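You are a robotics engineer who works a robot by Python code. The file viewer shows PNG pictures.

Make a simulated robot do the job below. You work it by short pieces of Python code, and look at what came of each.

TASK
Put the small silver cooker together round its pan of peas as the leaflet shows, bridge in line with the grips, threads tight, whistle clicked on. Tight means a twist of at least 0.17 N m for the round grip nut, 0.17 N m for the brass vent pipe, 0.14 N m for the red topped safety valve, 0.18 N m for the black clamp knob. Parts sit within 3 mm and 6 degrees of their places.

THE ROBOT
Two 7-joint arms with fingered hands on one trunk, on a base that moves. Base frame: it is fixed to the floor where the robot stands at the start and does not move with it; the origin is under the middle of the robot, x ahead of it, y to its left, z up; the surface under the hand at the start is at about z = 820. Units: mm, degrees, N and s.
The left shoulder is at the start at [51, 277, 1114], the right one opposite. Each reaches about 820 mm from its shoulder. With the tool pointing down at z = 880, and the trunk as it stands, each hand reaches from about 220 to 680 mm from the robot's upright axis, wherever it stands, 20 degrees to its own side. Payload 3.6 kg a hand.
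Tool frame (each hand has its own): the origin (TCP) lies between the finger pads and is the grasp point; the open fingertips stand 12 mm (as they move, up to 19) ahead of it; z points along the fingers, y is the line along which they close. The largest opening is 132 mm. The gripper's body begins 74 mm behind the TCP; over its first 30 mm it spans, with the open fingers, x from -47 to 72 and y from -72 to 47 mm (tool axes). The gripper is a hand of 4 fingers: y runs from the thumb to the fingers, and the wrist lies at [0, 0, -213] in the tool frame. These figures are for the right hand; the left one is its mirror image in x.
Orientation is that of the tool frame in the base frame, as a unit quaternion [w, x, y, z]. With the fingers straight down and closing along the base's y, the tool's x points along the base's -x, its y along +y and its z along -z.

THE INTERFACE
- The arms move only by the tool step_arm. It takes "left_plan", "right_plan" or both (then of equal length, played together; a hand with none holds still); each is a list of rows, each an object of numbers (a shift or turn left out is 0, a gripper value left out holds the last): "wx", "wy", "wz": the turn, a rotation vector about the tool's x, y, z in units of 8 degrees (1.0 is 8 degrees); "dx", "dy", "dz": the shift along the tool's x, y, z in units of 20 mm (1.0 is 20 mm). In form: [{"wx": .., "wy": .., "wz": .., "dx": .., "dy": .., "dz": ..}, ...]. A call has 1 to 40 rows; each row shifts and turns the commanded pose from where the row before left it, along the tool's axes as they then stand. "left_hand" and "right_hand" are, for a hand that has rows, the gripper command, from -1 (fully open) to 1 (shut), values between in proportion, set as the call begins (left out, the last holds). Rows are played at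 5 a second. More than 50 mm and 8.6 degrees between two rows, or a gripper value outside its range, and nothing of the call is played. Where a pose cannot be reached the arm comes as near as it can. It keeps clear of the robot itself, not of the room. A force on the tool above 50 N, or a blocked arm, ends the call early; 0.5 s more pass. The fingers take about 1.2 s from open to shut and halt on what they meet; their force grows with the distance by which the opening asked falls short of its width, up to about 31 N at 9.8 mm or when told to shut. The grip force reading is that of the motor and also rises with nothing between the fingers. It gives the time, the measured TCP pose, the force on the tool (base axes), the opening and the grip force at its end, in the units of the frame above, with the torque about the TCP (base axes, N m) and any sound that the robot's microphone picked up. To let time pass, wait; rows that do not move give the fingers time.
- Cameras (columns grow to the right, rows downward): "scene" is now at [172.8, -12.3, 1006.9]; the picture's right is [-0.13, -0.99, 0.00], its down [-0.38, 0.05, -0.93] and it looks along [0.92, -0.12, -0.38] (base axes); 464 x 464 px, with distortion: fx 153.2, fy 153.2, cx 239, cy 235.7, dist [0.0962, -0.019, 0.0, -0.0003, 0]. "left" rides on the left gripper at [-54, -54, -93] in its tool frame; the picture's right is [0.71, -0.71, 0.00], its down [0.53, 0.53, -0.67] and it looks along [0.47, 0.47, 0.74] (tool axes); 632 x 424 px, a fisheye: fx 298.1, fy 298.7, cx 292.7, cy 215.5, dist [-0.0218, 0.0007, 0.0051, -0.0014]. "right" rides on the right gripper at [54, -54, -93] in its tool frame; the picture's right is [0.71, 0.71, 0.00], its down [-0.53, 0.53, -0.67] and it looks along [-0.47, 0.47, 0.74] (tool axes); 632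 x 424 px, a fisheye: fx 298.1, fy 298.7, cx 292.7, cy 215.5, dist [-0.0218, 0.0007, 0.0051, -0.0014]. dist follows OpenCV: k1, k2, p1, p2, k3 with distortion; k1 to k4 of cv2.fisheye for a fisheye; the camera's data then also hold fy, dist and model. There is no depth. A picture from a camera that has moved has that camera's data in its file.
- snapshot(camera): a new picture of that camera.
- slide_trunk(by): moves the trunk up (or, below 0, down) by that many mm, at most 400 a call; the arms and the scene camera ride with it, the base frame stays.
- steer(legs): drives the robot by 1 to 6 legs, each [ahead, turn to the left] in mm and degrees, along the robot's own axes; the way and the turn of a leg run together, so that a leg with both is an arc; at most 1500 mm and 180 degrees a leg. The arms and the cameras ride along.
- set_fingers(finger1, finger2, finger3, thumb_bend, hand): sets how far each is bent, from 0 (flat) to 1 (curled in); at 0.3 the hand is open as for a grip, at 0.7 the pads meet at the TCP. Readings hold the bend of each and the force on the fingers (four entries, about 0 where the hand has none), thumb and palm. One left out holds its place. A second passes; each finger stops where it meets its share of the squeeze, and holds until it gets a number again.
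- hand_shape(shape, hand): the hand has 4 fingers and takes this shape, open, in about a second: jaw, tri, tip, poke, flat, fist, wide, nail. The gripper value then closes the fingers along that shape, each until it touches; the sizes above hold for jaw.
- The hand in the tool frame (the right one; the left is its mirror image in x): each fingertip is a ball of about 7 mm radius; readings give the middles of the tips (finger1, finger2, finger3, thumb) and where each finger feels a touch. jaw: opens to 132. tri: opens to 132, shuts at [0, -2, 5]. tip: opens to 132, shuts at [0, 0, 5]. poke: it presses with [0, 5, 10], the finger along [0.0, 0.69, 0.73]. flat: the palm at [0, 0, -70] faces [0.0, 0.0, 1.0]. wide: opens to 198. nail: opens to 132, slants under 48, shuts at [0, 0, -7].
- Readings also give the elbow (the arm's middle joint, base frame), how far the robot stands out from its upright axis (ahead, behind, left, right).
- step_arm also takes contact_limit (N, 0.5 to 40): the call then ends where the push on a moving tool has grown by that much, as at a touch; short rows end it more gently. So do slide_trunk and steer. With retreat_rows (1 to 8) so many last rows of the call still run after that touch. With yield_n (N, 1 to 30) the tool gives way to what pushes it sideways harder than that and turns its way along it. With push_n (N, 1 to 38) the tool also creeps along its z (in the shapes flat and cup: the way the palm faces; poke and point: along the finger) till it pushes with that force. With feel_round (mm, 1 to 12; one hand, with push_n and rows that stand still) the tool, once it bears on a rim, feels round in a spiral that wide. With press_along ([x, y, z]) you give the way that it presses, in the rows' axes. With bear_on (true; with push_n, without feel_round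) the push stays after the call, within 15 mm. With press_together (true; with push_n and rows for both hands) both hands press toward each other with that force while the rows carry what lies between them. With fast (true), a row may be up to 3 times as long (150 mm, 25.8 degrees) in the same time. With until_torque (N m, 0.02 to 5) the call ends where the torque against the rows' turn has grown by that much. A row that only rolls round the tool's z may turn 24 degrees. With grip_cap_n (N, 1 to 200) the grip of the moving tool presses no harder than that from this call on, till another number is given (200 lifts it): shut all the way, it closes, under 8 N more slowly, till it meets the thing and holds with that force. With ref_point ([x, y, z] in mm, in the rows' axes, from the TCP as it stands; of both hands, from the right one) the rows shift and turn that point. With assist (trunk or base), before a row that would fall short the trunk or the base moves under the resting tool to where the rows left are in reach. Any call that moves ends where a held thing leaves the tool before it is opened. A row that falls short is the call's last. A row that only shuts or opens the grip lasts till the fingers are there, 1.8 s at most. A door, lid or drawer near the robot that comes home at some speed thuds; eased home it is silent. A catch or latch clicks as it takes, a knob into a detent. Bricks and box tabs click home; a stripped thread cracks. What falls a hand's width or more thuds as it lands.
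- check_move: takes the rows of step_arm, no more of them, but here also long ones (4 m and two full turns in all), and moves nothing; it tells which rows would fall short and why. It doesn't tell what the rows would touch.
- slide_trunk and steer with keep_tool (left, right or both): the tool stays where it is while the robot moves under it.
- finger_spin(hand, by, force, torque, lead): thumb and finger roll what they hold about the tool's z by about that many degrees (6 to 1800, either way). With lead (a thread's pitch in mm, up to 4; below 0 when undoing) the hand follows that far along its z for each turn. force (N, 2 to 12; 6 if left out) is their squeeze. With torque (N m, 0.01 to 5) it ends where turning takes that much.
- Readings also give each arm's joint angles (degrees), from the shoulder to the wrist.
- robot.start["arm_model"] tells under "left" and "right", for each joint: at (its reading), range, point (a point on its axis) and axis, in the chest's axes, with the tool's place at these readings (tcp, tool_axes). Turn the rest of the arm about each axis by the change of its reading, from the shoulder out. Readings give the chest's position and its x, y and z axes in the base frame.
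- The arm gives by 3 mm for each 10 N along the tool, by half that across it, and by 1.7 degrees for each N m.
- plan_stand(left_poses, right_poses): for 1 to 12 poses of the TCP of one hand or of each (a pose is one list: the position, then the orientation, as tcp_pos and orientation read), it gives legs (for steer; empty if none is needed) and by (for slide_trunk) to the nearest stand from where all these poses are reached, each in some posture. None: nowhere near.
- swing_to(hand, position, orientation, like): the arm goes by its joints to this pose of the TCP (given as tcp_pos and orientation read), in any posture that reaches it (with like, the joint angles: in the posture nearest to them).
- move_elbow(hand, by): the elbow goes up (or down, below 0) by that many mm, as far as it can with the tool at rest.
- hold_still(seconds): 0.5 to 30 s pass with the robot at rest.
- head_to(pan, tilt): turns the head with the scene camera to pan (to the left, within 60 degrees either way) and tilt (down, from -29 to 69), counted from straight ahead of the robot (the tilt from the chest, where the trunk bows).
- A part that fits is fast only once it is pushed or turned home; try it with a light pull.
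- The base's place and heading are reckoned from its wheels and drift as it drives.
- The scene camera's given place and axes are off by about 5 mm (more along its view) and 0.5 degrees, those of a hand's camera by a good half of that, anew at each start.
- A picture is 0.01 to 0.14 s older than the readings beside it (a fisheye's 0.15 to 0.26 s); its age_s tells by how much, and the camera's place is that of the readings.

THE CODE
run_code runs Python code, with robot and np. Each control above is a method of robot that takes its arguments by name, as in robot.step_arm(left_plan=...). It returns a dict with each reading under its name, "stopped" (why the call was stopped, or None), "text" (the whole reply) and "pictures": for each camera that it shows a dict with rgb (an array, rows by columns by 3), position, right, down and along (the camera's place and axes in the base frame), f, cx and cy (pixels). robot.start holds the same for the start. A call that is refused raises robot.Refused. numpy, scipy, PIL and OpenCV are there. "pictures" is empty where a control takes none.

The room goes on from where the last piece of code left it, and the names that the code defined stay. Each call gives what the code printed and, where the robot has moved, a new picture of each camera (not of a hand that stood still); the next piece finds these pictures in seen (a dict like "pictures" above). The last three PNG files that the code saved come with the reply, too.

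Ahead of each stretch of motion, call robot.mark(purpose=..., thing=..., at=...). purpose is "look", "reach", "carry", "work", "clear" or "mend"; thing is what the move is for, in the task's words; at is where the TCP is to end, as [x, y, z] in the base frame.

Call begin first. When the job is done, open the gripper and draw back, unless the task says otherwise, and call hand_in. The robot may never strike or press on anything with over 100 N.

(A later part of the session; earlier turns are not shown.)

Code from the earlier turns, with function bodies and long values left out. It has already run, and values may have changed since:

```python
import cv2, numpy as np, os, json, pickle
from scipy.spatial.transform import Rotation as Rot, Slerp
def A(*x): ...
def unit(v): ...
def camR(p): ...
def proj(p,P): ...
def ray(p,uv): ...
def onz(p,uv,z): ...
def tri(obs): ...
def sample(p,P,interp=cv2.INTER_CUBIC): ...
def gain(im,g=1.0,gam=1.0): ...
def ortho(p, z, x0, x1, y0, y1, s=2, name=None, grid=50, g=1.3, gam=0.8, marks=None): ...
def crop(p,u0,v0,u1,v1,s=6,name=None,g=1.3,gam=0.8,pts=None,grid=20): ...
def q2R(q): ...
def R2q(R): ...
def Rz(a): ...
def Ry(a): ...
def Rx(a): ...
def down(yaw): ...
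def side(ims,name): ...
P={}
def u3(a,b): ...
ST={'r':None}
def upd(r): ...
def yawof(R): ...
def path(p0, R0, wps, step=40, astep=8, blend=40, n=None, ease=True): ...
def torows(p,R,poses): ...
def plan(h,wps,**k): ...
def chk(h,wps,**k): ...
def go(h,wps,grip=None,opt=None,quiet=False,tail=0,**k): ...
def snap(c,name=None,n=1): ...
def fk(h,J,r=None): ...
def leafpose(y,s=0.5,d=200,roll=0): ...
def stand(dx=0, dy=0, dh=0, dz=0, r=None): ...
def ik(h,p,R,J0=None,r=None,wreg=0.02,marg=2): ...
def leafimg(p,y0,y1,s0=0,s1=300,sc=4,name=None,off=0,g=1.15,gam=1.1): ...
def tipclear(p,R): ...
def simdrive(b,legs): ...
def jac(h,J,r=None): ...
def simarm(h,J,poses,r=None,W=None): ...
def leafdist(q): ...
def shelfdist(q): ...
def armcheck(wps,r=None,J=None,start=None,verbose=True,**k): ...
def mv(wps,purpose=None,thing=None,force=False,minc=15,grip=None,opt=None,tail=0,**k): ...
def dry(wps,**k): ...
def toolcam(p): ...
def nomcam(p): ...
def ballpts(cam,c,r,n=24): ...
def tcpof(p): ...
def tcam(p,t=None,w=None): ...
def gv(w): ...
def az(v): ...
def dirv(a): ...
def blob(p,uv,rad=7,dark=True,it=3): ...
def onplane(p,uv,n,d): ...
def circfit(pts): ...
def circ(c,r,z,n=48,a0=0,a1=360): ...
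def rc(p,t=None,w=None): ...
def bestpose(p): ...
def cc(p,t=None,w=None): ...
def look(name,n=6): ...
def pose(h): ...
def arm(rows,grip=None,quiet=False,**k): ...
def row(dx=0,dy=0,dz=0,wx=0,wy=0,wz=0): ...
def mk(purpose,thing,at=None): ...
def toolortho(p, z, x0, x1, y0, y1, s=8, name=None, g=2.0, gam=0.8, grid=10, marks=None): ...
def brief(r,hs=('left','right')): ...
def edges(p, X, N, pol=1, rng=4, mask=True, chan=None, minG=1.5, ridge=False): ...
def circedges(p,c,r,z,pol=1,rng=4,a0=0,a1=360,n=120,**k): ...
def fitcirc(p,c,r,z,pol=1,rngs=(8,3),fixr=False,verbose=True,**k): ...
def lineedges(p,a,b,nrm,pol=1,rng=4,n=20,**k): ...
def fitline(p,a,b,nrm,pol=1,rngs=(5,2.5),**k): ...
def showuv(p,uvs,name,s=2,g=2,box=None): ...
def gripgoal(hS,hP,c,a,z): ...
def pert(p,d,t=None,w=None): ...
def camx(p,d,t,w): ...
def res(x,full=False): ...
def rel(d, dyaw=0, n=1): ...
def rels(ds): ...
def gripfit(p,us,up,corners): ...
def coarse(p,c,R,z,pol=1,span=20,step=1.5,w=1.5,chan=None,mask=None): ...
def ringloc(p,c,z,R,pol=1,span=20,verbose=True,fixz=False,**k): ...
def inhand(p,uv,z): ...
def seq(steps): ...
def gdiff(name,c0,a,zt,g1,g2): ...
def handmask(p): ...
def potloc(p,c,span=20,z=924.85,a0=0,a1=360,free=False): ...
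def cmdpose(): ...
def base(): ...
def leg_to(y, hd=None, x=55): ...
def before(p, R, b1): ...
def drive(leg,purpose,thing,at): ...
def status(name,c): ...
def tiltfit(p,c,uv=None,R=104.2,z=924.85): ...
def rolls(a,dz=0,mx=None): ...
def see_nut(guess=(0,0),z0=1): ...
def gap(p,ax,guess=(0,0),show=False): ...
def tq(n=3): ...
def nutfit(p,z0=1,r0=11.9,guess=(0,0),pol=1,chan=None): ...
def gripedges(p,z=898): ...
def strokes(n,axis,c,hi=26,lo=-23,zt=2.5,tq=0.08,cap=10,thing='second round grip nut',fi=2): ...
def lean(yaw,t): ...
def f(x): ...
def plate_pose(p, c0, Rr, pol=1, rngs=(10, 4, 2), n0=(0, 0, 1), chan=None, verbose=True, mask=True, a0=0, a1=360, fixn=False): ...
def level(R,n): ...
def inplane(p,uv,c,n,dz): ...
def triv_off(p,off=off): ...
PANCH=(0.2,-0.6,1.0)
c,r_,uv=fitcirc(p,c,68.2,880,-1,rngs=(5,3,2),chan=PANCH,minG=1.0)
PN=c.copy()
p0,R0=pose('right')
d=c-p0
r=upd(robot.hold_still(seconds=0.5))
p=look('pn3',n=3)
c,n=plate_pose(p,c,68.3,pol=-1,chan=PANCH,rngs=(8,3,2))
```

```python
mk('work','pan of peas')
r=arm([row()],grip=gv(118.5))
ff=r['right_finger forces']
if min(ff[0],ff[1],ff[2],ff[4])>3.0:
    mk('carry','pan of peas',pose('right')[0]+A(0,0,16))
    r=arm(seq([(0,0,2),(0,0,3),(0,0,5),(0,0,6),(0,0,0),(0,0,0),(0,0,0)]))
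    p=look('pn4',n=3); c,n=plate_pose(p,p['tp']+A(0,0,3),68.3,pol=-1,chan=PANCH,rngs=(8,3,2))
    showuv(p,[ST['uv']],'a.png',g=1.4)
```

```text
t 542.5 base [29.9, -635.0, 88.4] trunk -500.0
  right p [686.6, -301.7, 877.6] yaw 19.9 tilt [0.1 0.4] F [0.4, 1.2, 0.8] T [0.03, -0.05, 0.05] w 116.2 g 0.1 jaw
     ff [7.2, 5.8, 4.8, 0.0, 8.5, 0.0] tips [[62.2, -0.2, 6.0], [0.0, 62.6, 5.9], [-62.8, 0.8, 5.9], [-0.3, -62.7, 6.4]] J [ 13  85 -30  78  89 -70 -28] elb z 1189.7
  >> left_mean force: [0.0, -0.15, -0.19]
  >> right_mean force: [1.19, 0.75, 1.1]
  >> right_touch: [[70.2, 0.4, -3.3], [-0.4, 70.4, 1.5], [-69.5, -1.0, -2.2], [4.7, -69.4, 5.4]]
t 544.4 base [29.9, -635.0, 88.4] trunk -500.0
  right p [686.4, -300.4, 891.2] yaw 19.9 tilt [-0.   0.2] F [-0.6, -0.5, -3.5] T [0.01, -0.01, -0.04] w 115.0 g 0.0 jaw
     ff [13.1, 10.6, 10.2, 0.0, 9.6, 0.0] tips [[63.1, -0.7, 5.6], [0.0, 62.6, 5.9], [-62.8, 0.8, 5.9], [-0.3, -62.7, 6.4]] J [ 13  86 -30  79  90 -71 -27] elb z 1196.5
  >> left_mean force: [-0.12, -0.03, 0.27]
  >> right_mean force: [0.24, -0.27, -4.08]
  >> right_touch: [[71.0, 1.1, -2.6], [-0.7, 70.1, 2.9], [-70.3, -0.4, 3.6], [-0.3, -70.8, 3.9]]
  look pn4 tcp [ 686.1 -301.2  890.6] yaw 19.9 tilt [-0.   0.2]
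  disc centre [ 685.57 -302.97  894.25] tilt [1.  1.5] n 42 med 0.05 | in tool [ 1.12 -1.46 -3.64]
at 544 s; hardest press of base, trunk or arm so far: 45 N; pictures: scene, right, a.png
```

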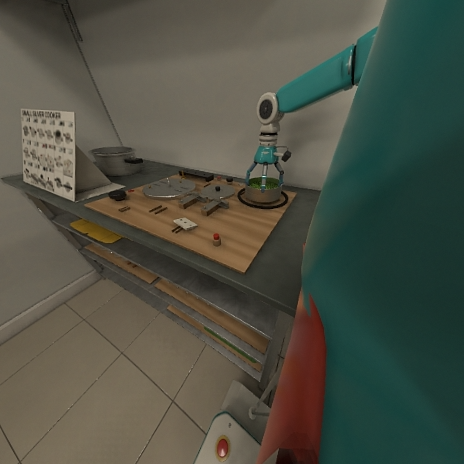

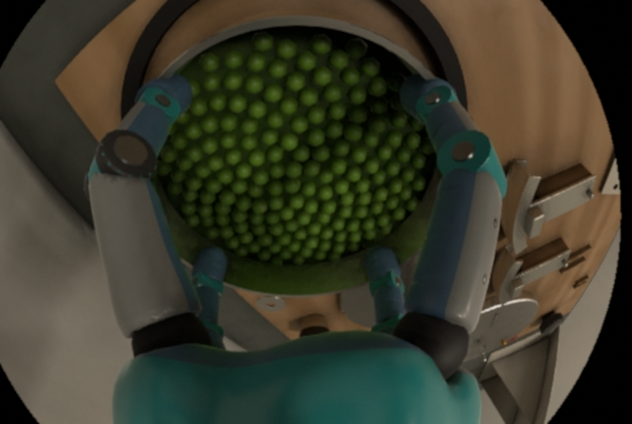

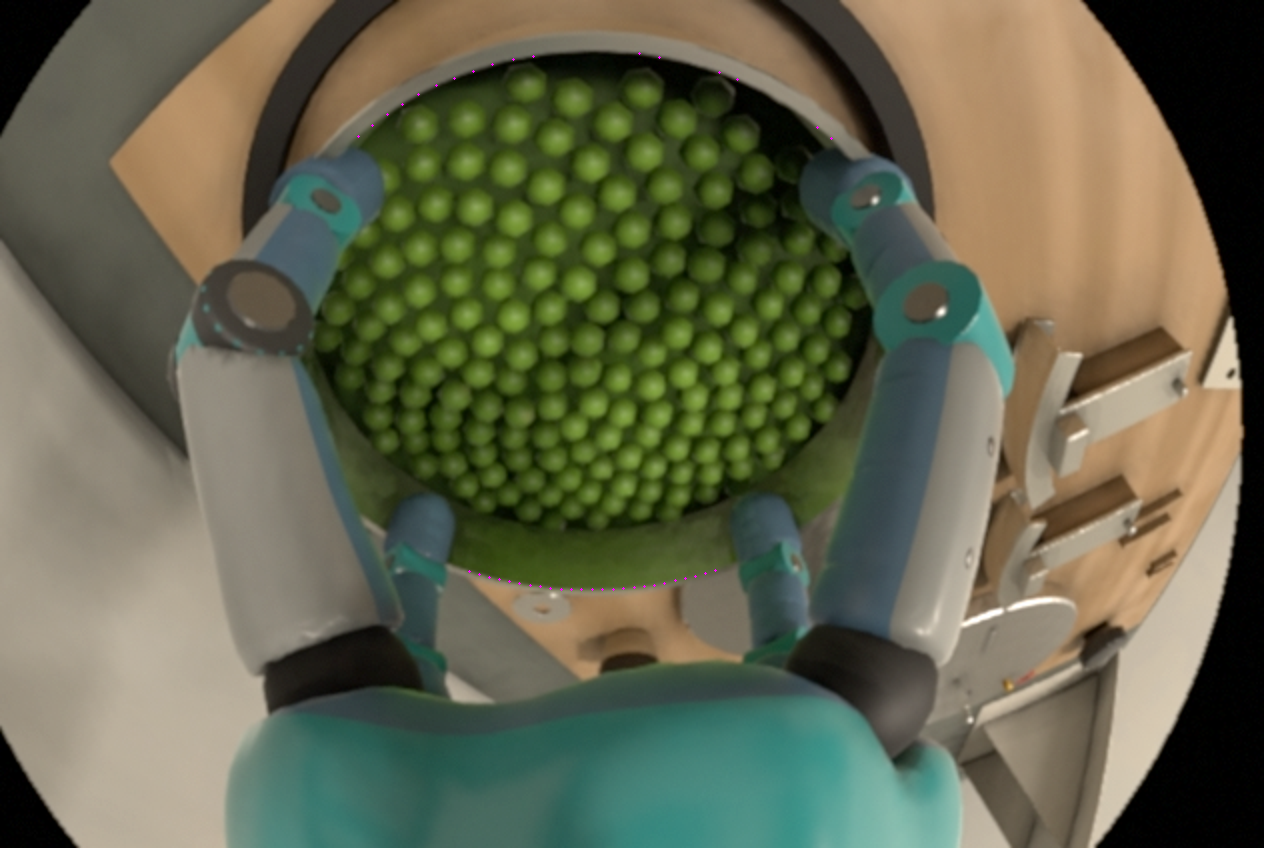

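```python
c0=p['tR'].T@(c-p['tp'])
r=upd(robot.hold_still(seconds=3)); brief(r,'right')
p=look('pn5',n=3); c,n=plate_pose(p,p['tp']+A(0,0,3),68.3,pol=-1,chan=PANCH,rngs=(8,3,2))
c1=p['tR'].T@(c-p['tp'])
if abs(c1[2]-c0[2])<1.2 and np.hypot(*n[:2])<0.06:
    p0,R0=pose('right')
    leg,b1=leg_to(185,x=40); print(leg,b1)
    pb,Rb=before(A(645,505,1005),down(20),b1); print(pb,yawof(Rb))
    r=mv([(p0+A(0,0,70),None),(pb,Rb)],'carry','pan of peas',step=25,blend=45)
    ff=r['right_finger forces']
    if not r['stopped'] and min(ff[0],ff[1],ff[2],ff[4])>4:
        r=drive(leg,'carry','pan of peas',[645,505,1005])
        p=look('pn6',n=4); c,n=plate_pose(p,p['tp']+A(0,0,3),68.3,pol=-1,chan=PANCH,rngs=(8,3,2))
crop(p,0,0,632,424,2,'a.png',g=1.6,grid=0)
```

```text
t 547.4 base [29.9, -635.0, 88.4] trunk -500.0
  right p [686.4, -300.3, 891.1] yaw 19.9 tilt [-0.   0.2] F [-0.3, -0.1, -4.6] T [0.02, -0.01, 0.02] w 116.1 g 0.1 jaw
     ff [20.8, 17.9, 19.4, 0.0, 9.9, 0.1] tips [[63.1, -0.7, 5.6], [0.0, 62.6, 5.9], [-62.8, 0.8, 5.9], [-0.3, -62.7, 6.4]] J [ 13  86 -30  79  90 -71 -27] elb z 1196.5
  >> left_mean force: [-0.05, -0.11, 0.01]
  >> right_mean force: [-0.06, 0.04, -4.14]
  >> right_touch: [[70.4, 0.2, 2.1], [-1.6, 70.4, 5.4], [-69.2, -0.7, 4.8], [-0.7, -70.1, 4.0]]
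  look pn5 tcp [ 686.1 -301.1  890.6] yaw 19.9 tilt [-0.   0.2]
  disc centre [ 685.39 -302.7   893.93] tilt [0.8 1.5] n 43 med 0.06 | in tool [ 1.18 -1.27 -3.38]
[820.0, 1.7886387525146858] [ 40.   184.94  90.19]
[ 644.6  -333.98 1005.  ] 18.211361247485314
clear: shelf 98 leaflet arm 555 hand 550 | elbow z 1201..1329 end [ 607. -598. 1330.] J [  0. 112. -23.  98. 111. -65. -20.] err 0.0
t 549.3 base [29.9, -635.0, 88.4] trunk -500.0
  right p [644.4, -334.9, 1009.4] yaw 18.3 tilt [ 0.  -0.2] F [0.8, -0.4, 0.7] T [0.0, -0.03, 0.01] w 115.1 g 0.1 jaw
     ff [0.1, 0.0, 0.0, 0.0, 0.1, 0.0] tips [[65.1, 0.2, 6.5], [-0.2, 66.4, 5.3], [-66.2, -0.6, 5.8], [0.3, -66.4, 5.5]] J [  0 114 -24  98 112 -64 -22] elb z 1336.2
  >> heard: thud
at 549 s; hardest press of base, trunk or arm so far: 45 N; pictures: scene, right, a.png
```

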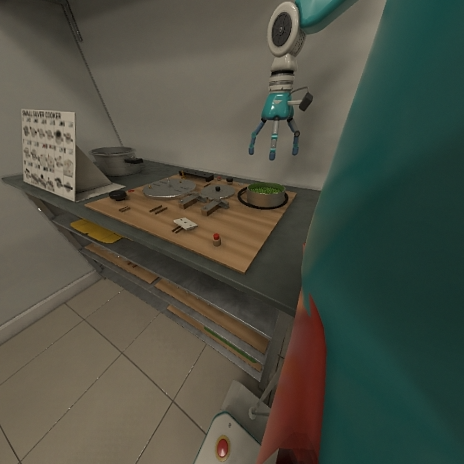

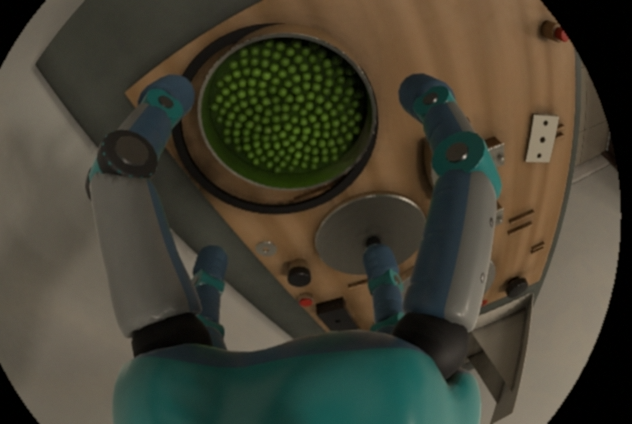

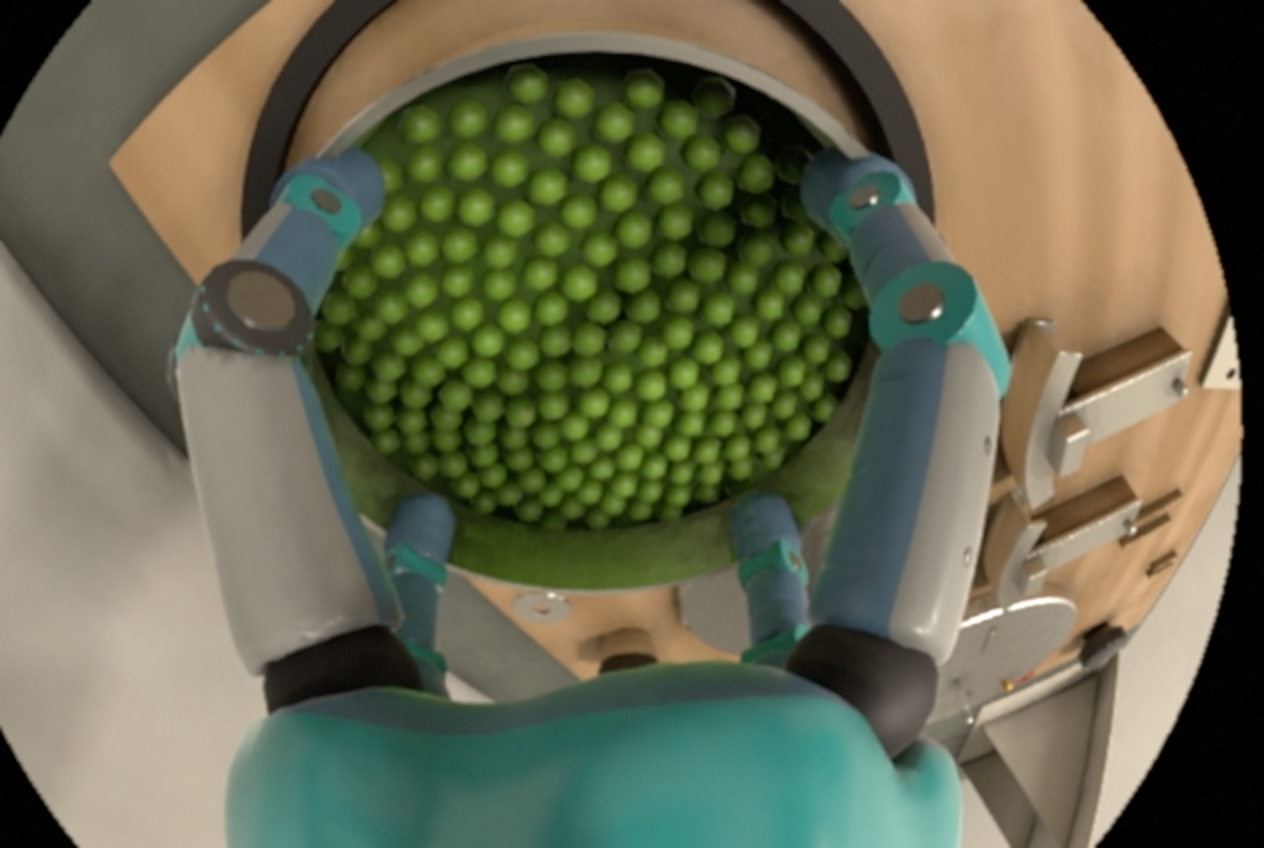

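```python
p=look('pn7'); s=snap('scene','s9',6)
c=coarse(p,(665,-320),68.3,880,-1,25,chan=PANCH); print(c)
c,n=plate_pose(p,(c[0],c[1],880),68.3,pol=-1,chan=PANCH,rngs=(8,4,2))
showuv(p,[ST['uv']],'a.png',s=4,g=1.5,box=(130,0,420,240))
crop(s,225,165,305,225,12,'b.png',g=1.2,grid=0)
ortho(p,835,520,830,-450,0,2.5,'c.png',g=1.4)
print(ST['r']['text'][-900:])
```

```text
look pn7 tcp [ 645.  -335.6 1008.9] yaw 18.3 tilt [ 0.1 -0.1]
[ 659.5 -322.5]
  disc centre [ 659.75 -323.81  887.19] tilt [4.3 2.2] n 138 med 0.05 | in tool [-17.62   6.86 121.74]
4.9, 1009.4]
right_orientation: [0.0, -0.159, 0.987, -0.002]
right_force: [0.8, -0.4, 0.7]
right_torque: [0.0, -0.03, 0.01]
right_width: 115.1
right_grip_force: 0.1
right_shape: jaw
right_bend: [0.35, 0.34, 0.34, 0.36]
right_finger forces: [0.1, 0.0, 0.0, 0.0, 0.1, 0.0]
right_fingertips: [[65.1, 0.2, 6.5], [-0.2, 66.4, 5.3], [-66.2, -0.6, 5.8], [0.3, -66.4, 5.5]]
right_joint angles: [-0.3, 113.9, -23.6, 98.5, 112.4, -64.3, -21.5]
right_elbow: [601.6, -598.8, 1336.2]
right joints allow a turn about the tool's z of: [220.0, -150.0]
trunk travel left (down, up): [-500.0, 176.0]
robot x, y, heading: [29.9, -635.0, 88.4]
stands out: [388.0, 254.0, 622.0, 682.0]
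chest position: [29.7, -629.5, 1221.4]
chest axes: [[0.0276, 0.9996, -0.0106], [-0.9996, 0.0276, 0.0], [0.0003, 0.0106, 0.9999]]
head pan, tilt: [-59.9, 38.0]
heard: thud
hardest press of base, trunk or arm so far: 45 N
stops so far: 1
at 549 s; hardest press of base, trunk or arm so far: 45 N; pictures: a.png, b.png, c.png
```

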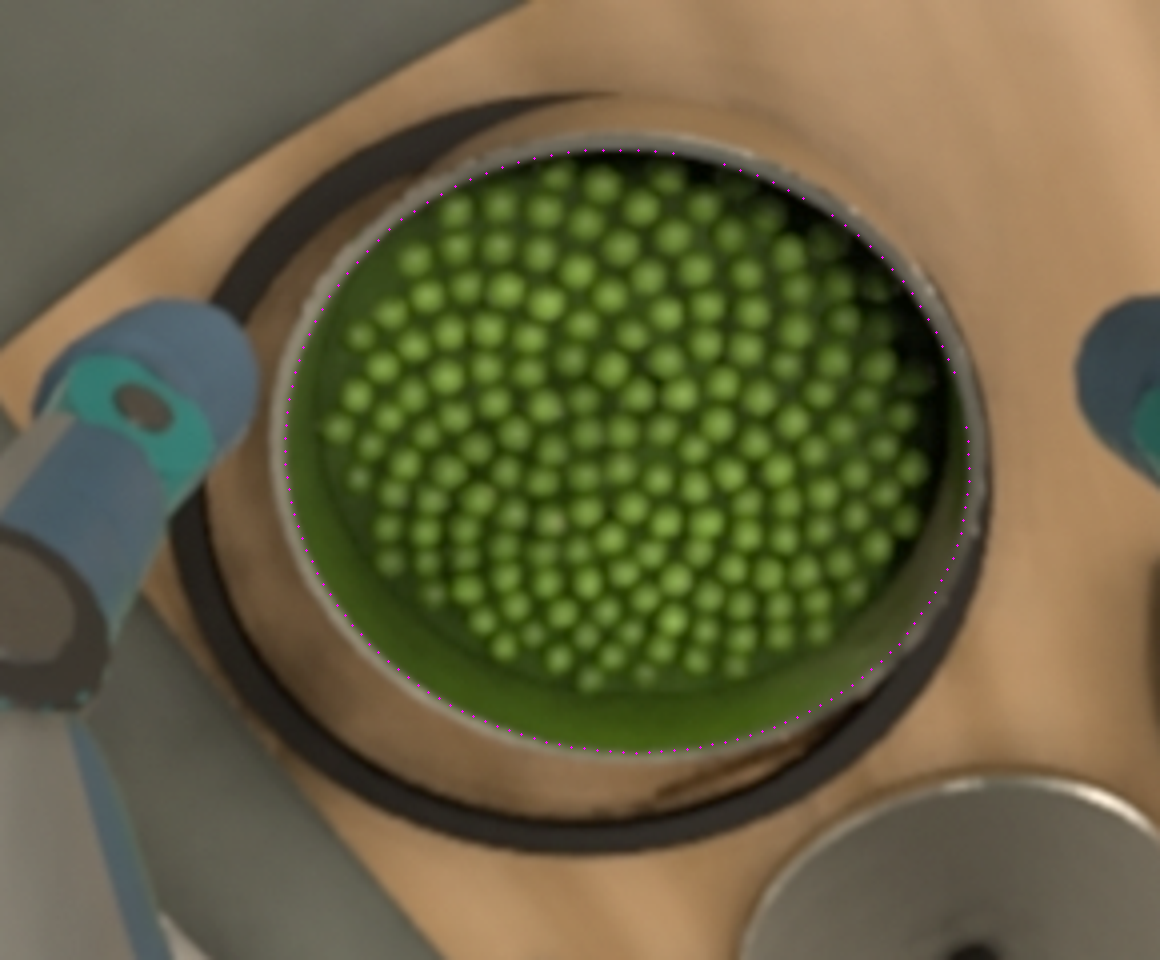

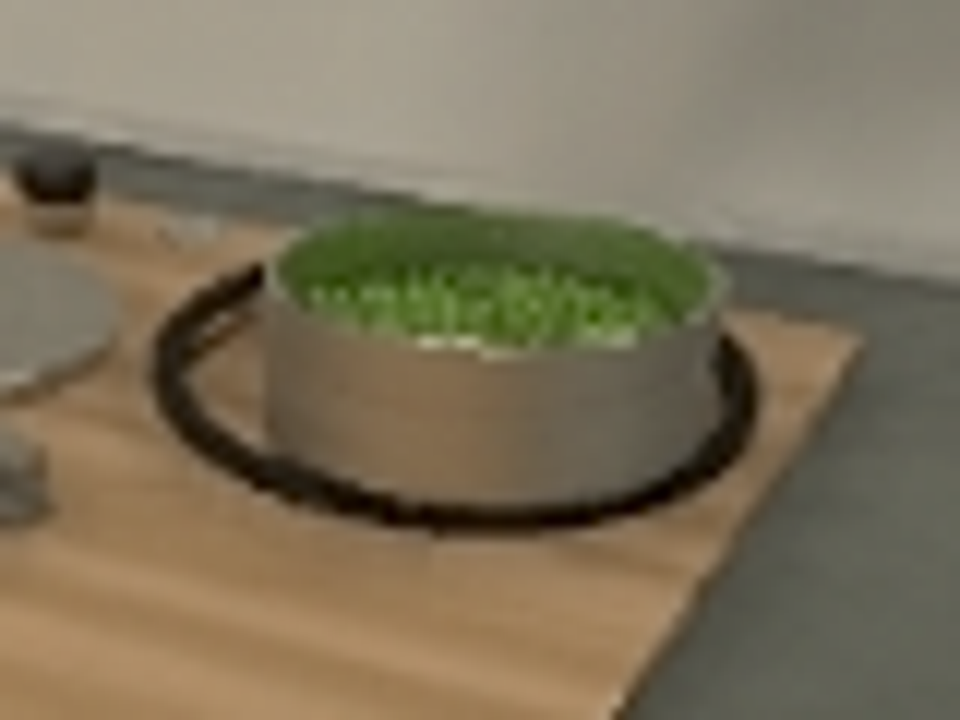

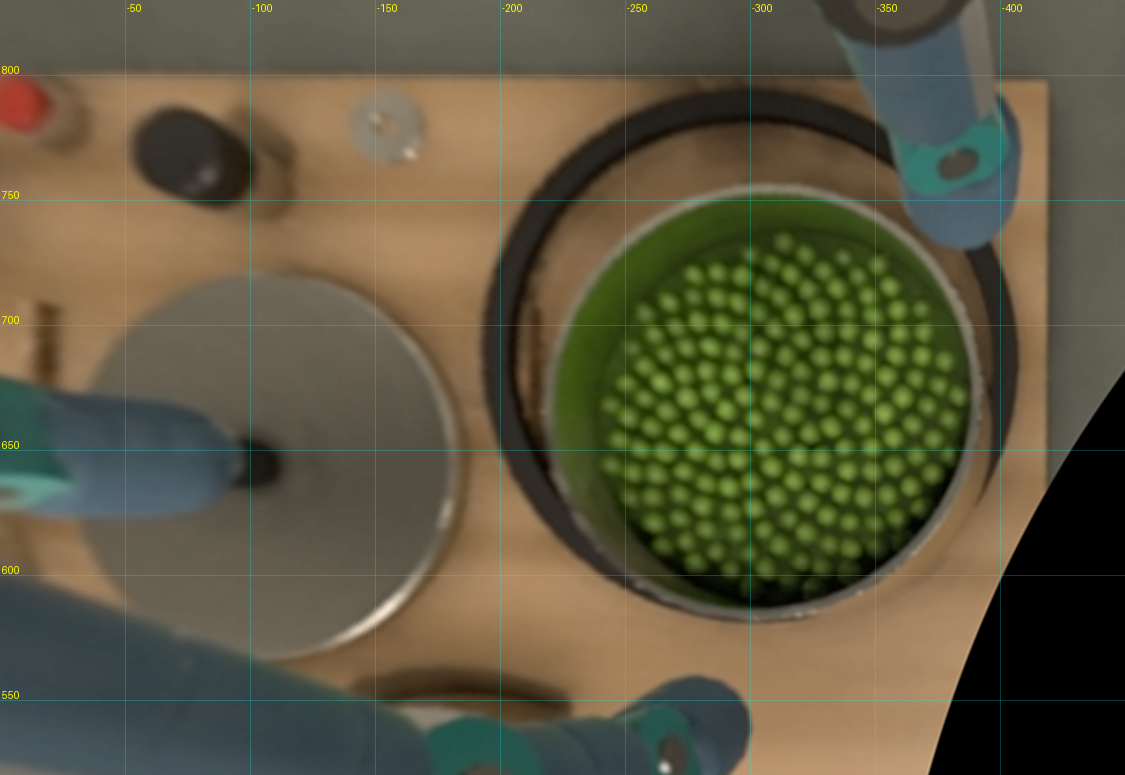

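```python
n_=unit(n-A(0.002,0.005,0))
Rt=Rot.from_rotvec(np.cross([0,0,1.],n_)).as_matrix()@down(19)
tg=c+n_*20
r=mv([(tg+n_*35,Rt),(tg,Rt)],'mend','pan of peas',grip=gv(98),step=30)
p=look('pn8'); c,n=plate_pose(p,c,68.3,pol=-1,chan=PANCH,rngs=(8,3,2),n0=n)
print('normal in tool',(p['tR'].T@n)*57.3)
showuv(p,[ST['uv']],'a.png',g=1.4)
```

```text
clear: shelf 114 leaflet arm 566 hand 561 | elbow z 1210..1313 end [ 624. -586. 1211.] J [  7.  89. -25.  85.  95. -74. -25.] err 0.0
t 550.9 base [29.9, -635.0, 88.4] trunk -500.0
  right p [661.8, -321.6, 905.7] yaw 19.2 tilt [-4.2 -2.2] F [-0.8, 0.5, -0.7] T [0.01, -0.04, 0.02] w 95.5 g 0.1 jaw
     ff [0.0, 0.1, 0.1, 0.0, 0.1, 0.0] tips [[55.1, 0.4, 6.1], [0.0, 55.0, 5.2], [-55.1, 0.3, 4.8], [0.2, -55.4, 6.1]] J [  8  90 -28  84  96 -72 -26] elb z 1217.3
  look pn8 tcp [ 661.9 -322.1  906.1] yaw 19.2 tilt [-4.2 -2.2]
  disc centre [ 660.78 -321.84  890.23] tilt [5.3 4.1] n 40 med 0.15 | in tool [-0.27  0.79 15.86]
normal in tool [ -1.65   1.44 -57.26]
at 551 s; hardest press of base, trunk or arm so far: 45 N; pictures: scene, right, a.png
```

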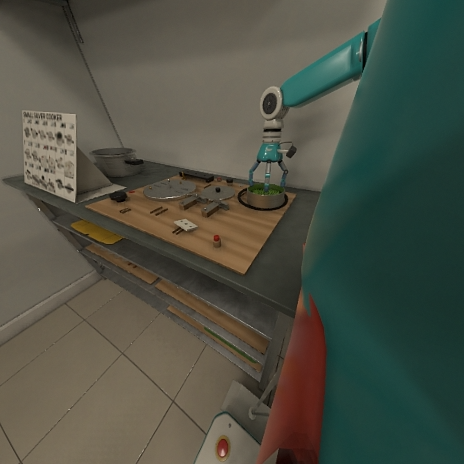

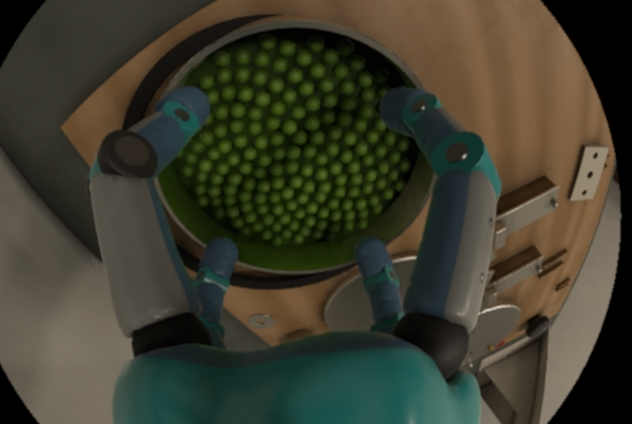

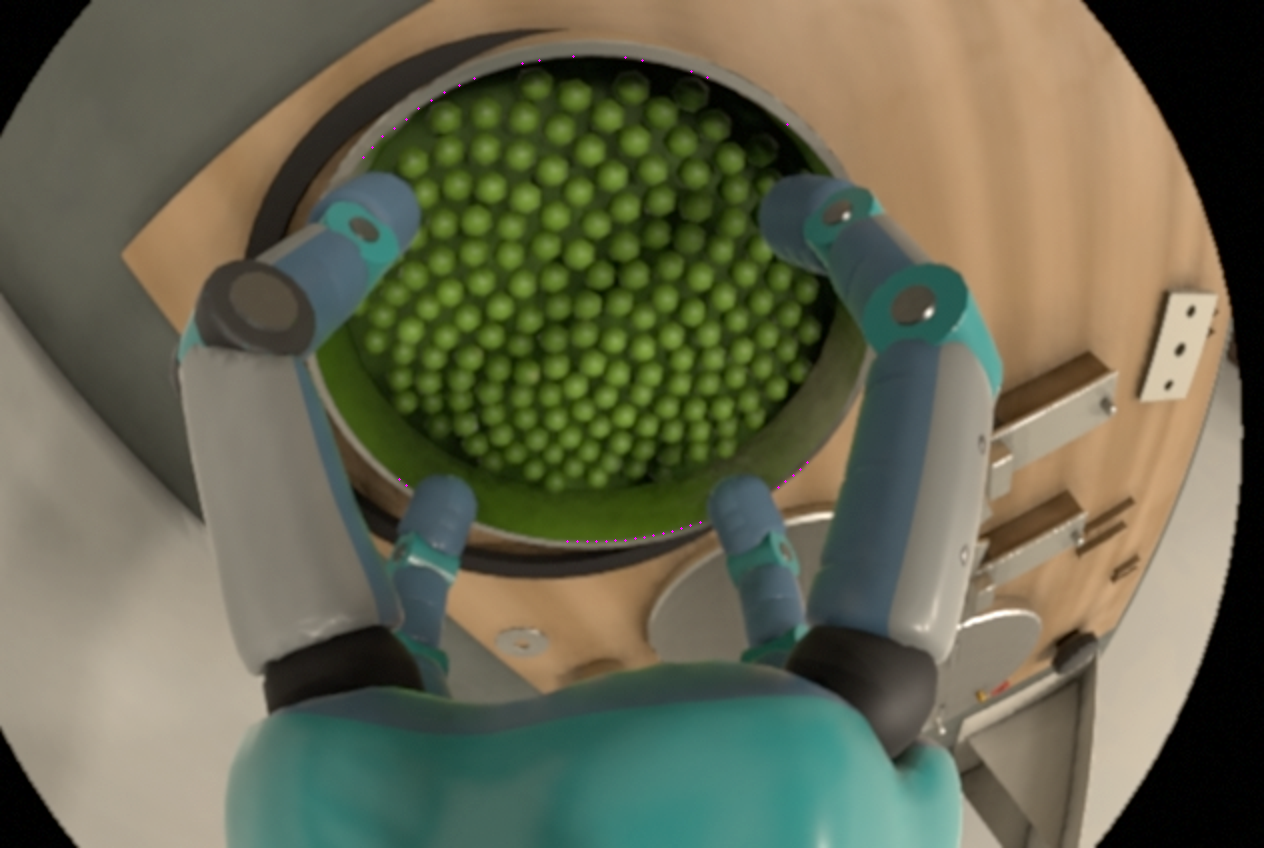

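```python
def geomask(p,rad=11.5):
    m=np.zeros(p['rgb'].shape[:2],np.uint8); m[330:]=1; cam=tcam(p)
    for t,u in zip(p['st']['right_fingertips'],([1,0,0],[0,1,0],[-1,0,0],[0,-1,0])):
        t=A(t); u=A(u); rr=t@u
        pip=u*np.interp(rr,[5,21,49,73,97],[32,46,58,60,65])+A(0,0,np.interp(rr,[5,21,49,73,97],[-34,-35,-38,-42,-45]))
        dip=u*np.interp(rr,[5,21,55,73,97],[18,33,62,71,90])+A(0,0,t[2]-np.interp(rr,[5,21,55,73,97],[13,13,16,18,16]))
        ch=[u*33+A(0,0,-80),pip,dip,t]
        for (a,b2),ra in zip(zip(ch[:-1],ch[1:]),(rad+1,rad,rad-1.5)):
            for s in np.linspace(0,1,12):
                X=a+(b2-a)*s; uv=proj(cam,X); cv2.circle(m,(int(uv[0]),int(uv[1])),int(298*ra/np.linalg.norm(X-cam['position'])),1,-1)
    U,W=np.meshgrid(np.arange(632),np.arange(424)); m[np.hypot(U-292.7,W-215.5)>322]=1
    return m>0
def panfit(p,c,n0=(0,0,1),**k):
    return plate_pose(p,c,68.3,pol=-1,chan=PANCH,rngs=(8,3,2),n0=n0,mask=geomask(p),**k)
for k in ('pn1','pn2','pn3','pn4','pn5'):
    q=cc(P[k]); panfit(q,(686,-302.5,880 if k<'pn4' else 894))
p=cc(P['pn8']); c,n=panfit(p,c,n); print('normal in tool',(p['tR'].T@n)*57.3)
showuv(p,[ST['uv']],'a.png',g=1.4)
```

```text
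disc centre [ 685.93 -302.62  877.98] tilt [0.3 0.3] n 68 med 0.03 | in tool [ 1.68  0.51 20.66]
  disc centre [ 686.14 -302.69  879.57] tilt [0.3 0.4] n 56 med 0.03 | in tool [-0.08  0.12 -3.37]
  disc centre [ 686.05 -303.6   880.59] tilt [0.4 0.4] n 54 med 0.05 | in tool [ 0.52 -1.08 -4.07]
  disc centre [ 685.63 -302.98  894.22] tilt [1.  1.5] n 54 med 0.06 | in tool [ 1.07 -1.49 -3.61]
  disc centre [ 685.44 -302.72  893.92] tilt [0.9 1.4] n 55 med 0.07 | in tool [ 1.14 -1.3  -3.38]
  disc centre [ 661.41 -321.85  887.41] tilt [4.  2.3] n 62 med 0.04 | in tool [-1.1   0.61 18.62]
normal in tool [  0.11   0.21 -57.3 ]
at 551 s; hardest press of base, trunk or arm so far: 45 N; pictures: a.png
```

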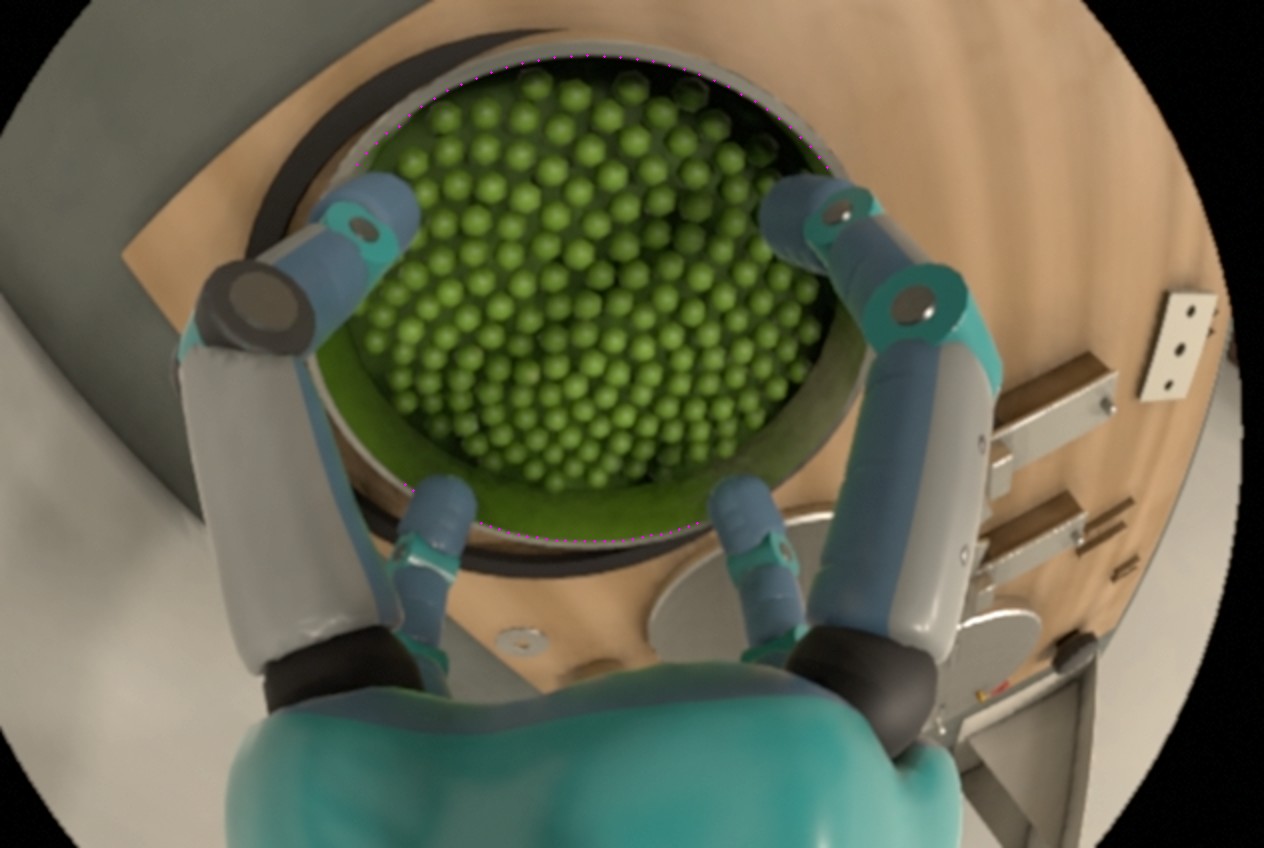

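```python
p0,R0=pose('right')
mk('mend','pan of peas',p0+R0@A(-.8,.4,21.5))
r=arm([row(-.8,.4,8),row(dz=8),row(dz=3.5),row(dz=2)],contact_limit=3)
r=arm([row()],grip=gv(118.5))
def ff4(r): f=r['right_finger forces']; return A(f[0],f[1],f[2],f[4])
for i in range(5):
    if ff4(r).mean()>7: break
    r=upd(robot.hold_still(seconds=0.5)); print(r['time_s'],ff4(r))
try:
    r=upd(robot.set_fingers(hand='right')); brief(r,'right')
except robot.Refused as e:
    print('refused',e); print(ST['r']['right_bend'])
    r=upd(robot.set_fingers(thumb_bend=ST['r']['right_bend'][3],hand='right')); brief(r,'right')
r=upd(robot.hold_still(seconds=1.5)); brief(r,'right')
p=look('pn9',n=3); c,n=panfit(p,c,n); print('normal in tool',(p['tR'].T@n)*57.3)
```

```text
t 552.4 base [29.9, -635.0, 88.4] trunk -504.0
  right p [659.0, -321.1, 884.4] yaw 19.2 tilt [-4.2 -2.2] F [0.7, -0.4, 0.5] T [0.0, 0.01, 0.01] w 95.6 g 0.2 jaw
     ff [0.0, 0.1, 0.0, 0.0, 0.1, 0.0] tips [[55.1, 0.4, 6.1], [0.0, 55.0, 5.2], [-55.1, 0.3, 4.8], [0.2, -55.4, 6.1]] J [  9  87 -29  83  94 -71 -25] elb z 1201.5
t 553.6 base [29.9, -635.0, 88.4] trunk -504.0
  right p [660.2, -320.6, 883.2] yaw 19.2 tilt [-4.2 -2.1] F [2.2, 1.3, -0.2] T [0.04, -0.01, -0.01] w 115.3 g 0.0 jaw
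     ff [5.6, 3.9, 2.2, 0.1, 4.5, 0.1] tips [[62.4, 0.9, 5.8], [0.2, 62.7, 5.7], [-64.0, -0.2, 6.0], [-0.1, -62.6, 5.7]] J [  9  87 -29  83  94 -71 -26] elb z 1201.5
  >> left_mean force: [0.03, -0.04, -0.16]
  >> right_mean force: [1.41, 0.87, 0.0]
  >> right_touch: [[68.6, 0.2, 1.2], [2.6, 70.2, 2.7], [-71.0, -1.5, 0.6], [3.9, -69.8, 4.6]]
554.2 [6.1 5.5 3.5 7.5]
554.8 [8.7 7.  4.9 9.2]
refused name a hand and at least one of finger1, finger2, finger3, thumb_bend, and nothing else
[0.36, 0.36, 0.36, 0.35]
t 556.1 base [29.9, -635.0, 88.4] trunk -504.0
  right p [660.1, -321.0, 883.1] yaw 19.0 tilt [-4.  -2.2] F [1.2, 1.2, -0.2] T [0.04, -0.12, 0.02] w 73.7 g 13.4 fingers
     ff [9.1, 8.1, 5.6, 0.0, 4.1, 0.1] tips [[63.2, -0.8, 6.0], [0.2, 62.7, 5.7], [-62.7, -0.2, 5.6], [-0.1, -62.6, 5.7]] J [  9  87 -29  83  94 -71 -25] elb z 1205.5
  >> left_mean force: [0.06, -0.13, -0.06]
  >> right_mean force: [1.42, 0.83, 0.22]
  >> right_touch: [[70.4, -1.7, 2.6], [1.5, 69.5, 0.6], [-70.7, -1.4, -1.5], [-0.2, -68.8, 5.1]]
t 557.6 base [29.9, -635.0, 88.4] trunk -504.0
  right p [660.0, -320.9, 883.0] yaw 19.0 tilt [-4.2 -2.1] F [0.5, -0.1, -0.4] T [0.07, -0.1, 0.03] w 73.8 g 14.8 fingers
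     ff [9.8, 7.8, 6.5, 0.0, 5.9, 0.0] tips [[63.2, -0.8, 6.0], [0.2, 62.7, 5.7], [-62.7, -0.2, 5.6], [-0.1, -62.6, 5.7]] J [  9  87 -29  83  94 -71 -25] elb z 1205.5
  >> left_mean force: [-0.03, 0.09, -0.08]
  >> right_mean force: [0.95, 0.15, -0.08]
  >> right_touch: [[70.0, -0.7, 3.1], [1.7, 69.9, 1.5], [-68.9, 0.1, -0.8], [-0.7, -69.1, 5.2]]
  look pn9 tcp [ 659.6 -321.3  884.3] yaw 19.1 tilt [-4.1 -2.1]
  disc centre [ 659.24 -322.65  886.63] tilt [4.4 2.5] n 55 med 0.04 | in tool [ 1.02 -1.21 -2.24]
normal in tool [ -0.39   0.33 -57.3 ]
at 558 s; hardest press of base, trunk or arm so far: 45 N; pictures: scene, right
```

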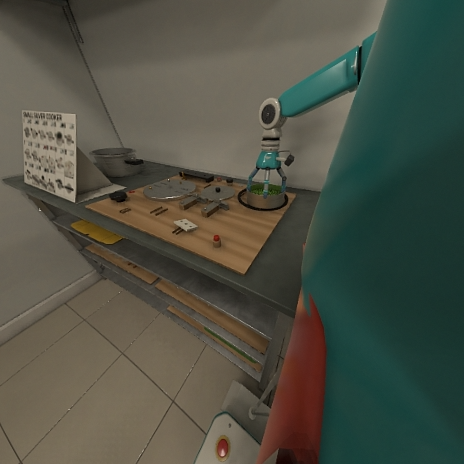

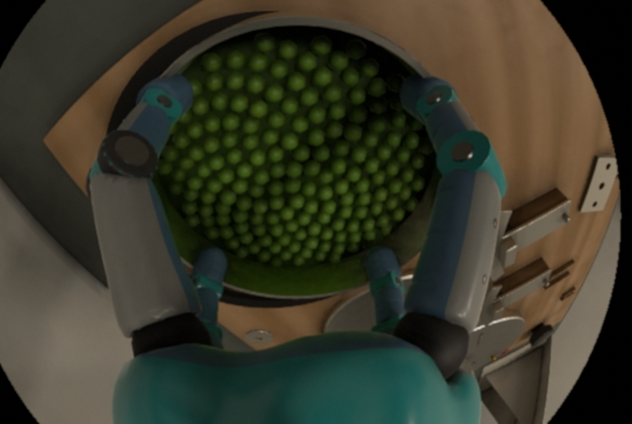

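```python
p0,R0=pose('right')
r=mv([(p0+A(0,0,12.5),down(19))],'mend','pan of peas',step=4,astep=1.5)
for i in range(5):
    r=upd(robot.hold_still(seconds=2)); print(r['time_s'],ff4(r),r['right_mean force'],r['right_fingertips'],r['right_grip_force'])
    if ff4(r).max()>16: break
p=look('pn10',n=3); c,n=panfit(p,p['tp']+A(0,0,2)); print('normal in tool',(p['tR'].T@n)*57.3)
```

```text
clear: shelf 203 leaflet arm 564 hand 571 | elbow z 1203..1220 end [ 625. -586. 1221.] J [  7.  90. -28.  89.  91. -67. -20.] err 0.0
t 559.0 base [29.9, -635.0, 88.4] trunk -504.0
  right p [660.0, -323.0, 898.6] yaw 19.1 tilt [-0.2 -0.2] F [0.2, 0.6, -4.3] T [0.02, -0.01, 0.0] w 74.1 g 13.5 fingers
     ff [8.9, 7.0, 5.6, 0.1, 6.0, 0.0] tips [[63.2, -0.8, 6.0], [0.2, 62.7, 5.7], [-62.7, -0.2, 5.6], [-0.1, -62.6, 5.7]] J [  6  91 -28  89  92 -67 -20] elb z 1224.5
  >> right_touch: [[69.7, -0.7, 2.1], [-1.7, 69.8, 4.1], [-69.9, -1.2, 1.8], [-2.9, -68.9, 5.2]]
561.0 [9.  7.1 5.6 6. ] [0.14, -0.08, -4.12] [[63.2, -0.8, 6.0], [0.2, 62.7, 5.7], [-62.7, -0.2, 5.6], [-0.1, -62.6, 5.7]] 13.4
563.0 [8.9 7.2 5.6 6. ] [0.12, -0.15, -4.05] [[63.2, -0.8, 6.0], [0.2, 62.7, 5.7], [-62.7, -0.2, 5.6], [-0.1, -62.6, 5.7]] 13.8
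565.0 [9.  7.1 5.6 5.9] [-0.09, 0.12, -4.25] [[63.2, -0.8, 6.0], [0.2, 62.7, 5.7], [-62.7, -0.2, 5.6], [-0.1, -62.6, 5.7]] 13.7
567.0 [9.  7.1 5.6 5.9] [-0.04, -0.03, -4.08] [[63.2, -0.8, 6.0], [0.2, 62.7, 5.7], [-62.7, -0.2, 5.6], [-0.1, -62.6, 5.7]] 13.8
569.0 [8.9 7.1 5.6 6. ] [0.06, 0.32, -4.2] [[63.2, -0.8, 6.0], [0.2, 62.7, 5.7], [-62.7, -0.2, 5.6], [-0.1, -62.6, 5.7]] 13.9
  look pn10 tcp [ 660.1 -323.3  897.9] yaw 19.1 tilt [-0.2 -0.2]
  disc centre [ 659.29 -324.83  899.54] tilt [0.9 1. ] n 56 med 0.03 | in tool [ 1.29 -1.15 -1.61]
normal in tool [ -0.89   0.54 -57.29]
at 569 s; hardest press of base, trunk or arm so far: 45 N; pictures: scene, right
```

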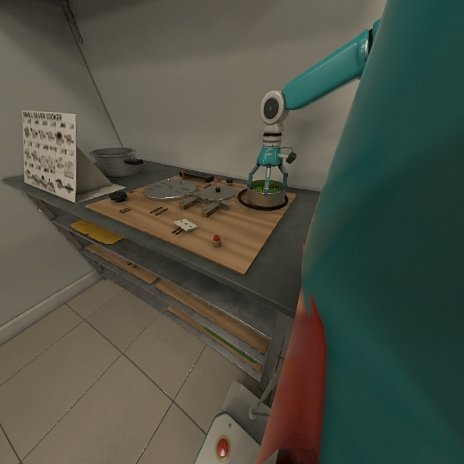

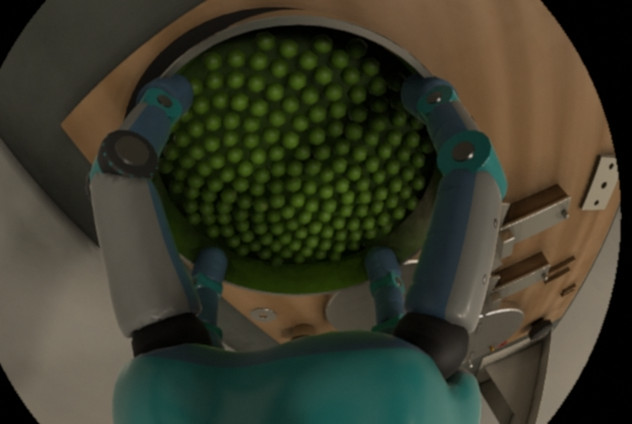

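```python
p0,R0=pose('right')
leg,b1=leg_to(185,x=40); print(leg,b1)
pb,Rb=before(A(645,505,1000),down(20),b1); print(pb,yawof(Rb))
r=mv([(p0+A(0,0,50),None),(pb,Rb)],'carry','pan of peas',step=16,blend=40)
p=look('pn11',n=2); c,n=panfit(p,p['tp']+A(0,0,2))
zt=(p['tR'].T@(c-p['tp']))[2]
if not r['stopped'] and ff4(r).min()>4 and ff4(r).max()<13 and zt<-0.5:
    r=drive(leg,'carry','pan of peas',[645,505,1000])
    p=look('pn12',n=4); c,n=panfit(p,p['tp']+A(0,0,2))
crop(p,0,0,632,424,2,'a.png',g=1.6,grid=0)
```

```text
[820.0, 1.7886387525146858] [ 40.   184.94  90.19]
[ 644.6  -333.98 1000.  ] 18.211361247485314
clear: shelf 100 leaflet arm 568 hand 561 | elbow z 1227..1327 end [ 610. -598. 1327.] J [ -1. 110. -22.  98. 109. -65. -20.] err 0.0
t 570.9 base [29.9, -635.0, 88.4] trunk -504.0
  right p [643.4, -333.0, 998.4] yaw 18.1 tilt [-0.   0.2] F [0.4, 1.0, -4.3] T [-0.01, -0.02, 0.0] w 74.1 g 13.7 fingers
     ff [8.9, 7.1, 5.5, 0.0, 6.0, 0.1] tips [[63.2, -0.8, 6.0], [0.2, 62.7, 5.7], [-62.7, -0.2, 5.6], [-0.1, -62.6, 5.7]] J [ -1 111 -22  99 109 -64 -19] elb z 1328.5
  >> right_touch: [[70.2, -0.9, 1.8], [-1.5, 69.5, 3.9], [-70.5, -0.8, 1.8], [-2.8, -68.8, 5.1]]
  look pn11 tcp [ 643.  -332.7  998.4] yaw 18.0 tilt [0.  0.3]
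  disc centre [ 642.14 -334.23  999.78] tilt [0.6 0.3] n 55 med 0.03 | in tool [ 1.25 -1.17 -1.36]
t 575.7 base [33.5, 203.0, 90.2] trunk -504.0
  right p [638.9, 520.9, 998.8] yaw 19.9 tilt [-0.1  0.3] F [-0.4, -0.2, -3.9] T [0.03, 0.01, 0.03] w 74.1 g 13.9 fingers
     ff [8.9, 7.3, 5.5, 0.1, 6.1, 0.1] tips [[63.2, -0.8, 6.0], [0.2, 62.7, 5.7], [-62.7, -0.2, 5.6], [-0.1, -62.6, 5.7]] J [ -1 111 -22  99 109 -64 -19] elb z 1327.3
  >> right_touch: [[70.2, -0.9, 2.0], [-2.3, 69.8, 3.4], [-69.3, -0.2, 1.9], [-3.6, -69.9, 4.9]]
  look pn12 tcp [639.  520.4 998.8] yaw 19.9 tilt [-0.   0.4]
  disc centre [ 638.21  518.86 1000.07] tilt [0.4 0.3] n 55 med 0.03 | in tool [ 1.3  -1.19 -1.28]
at 576 s; hardest press of base, trunk or arm so far: 45 N; pictures: scene, right, left, a.png
```

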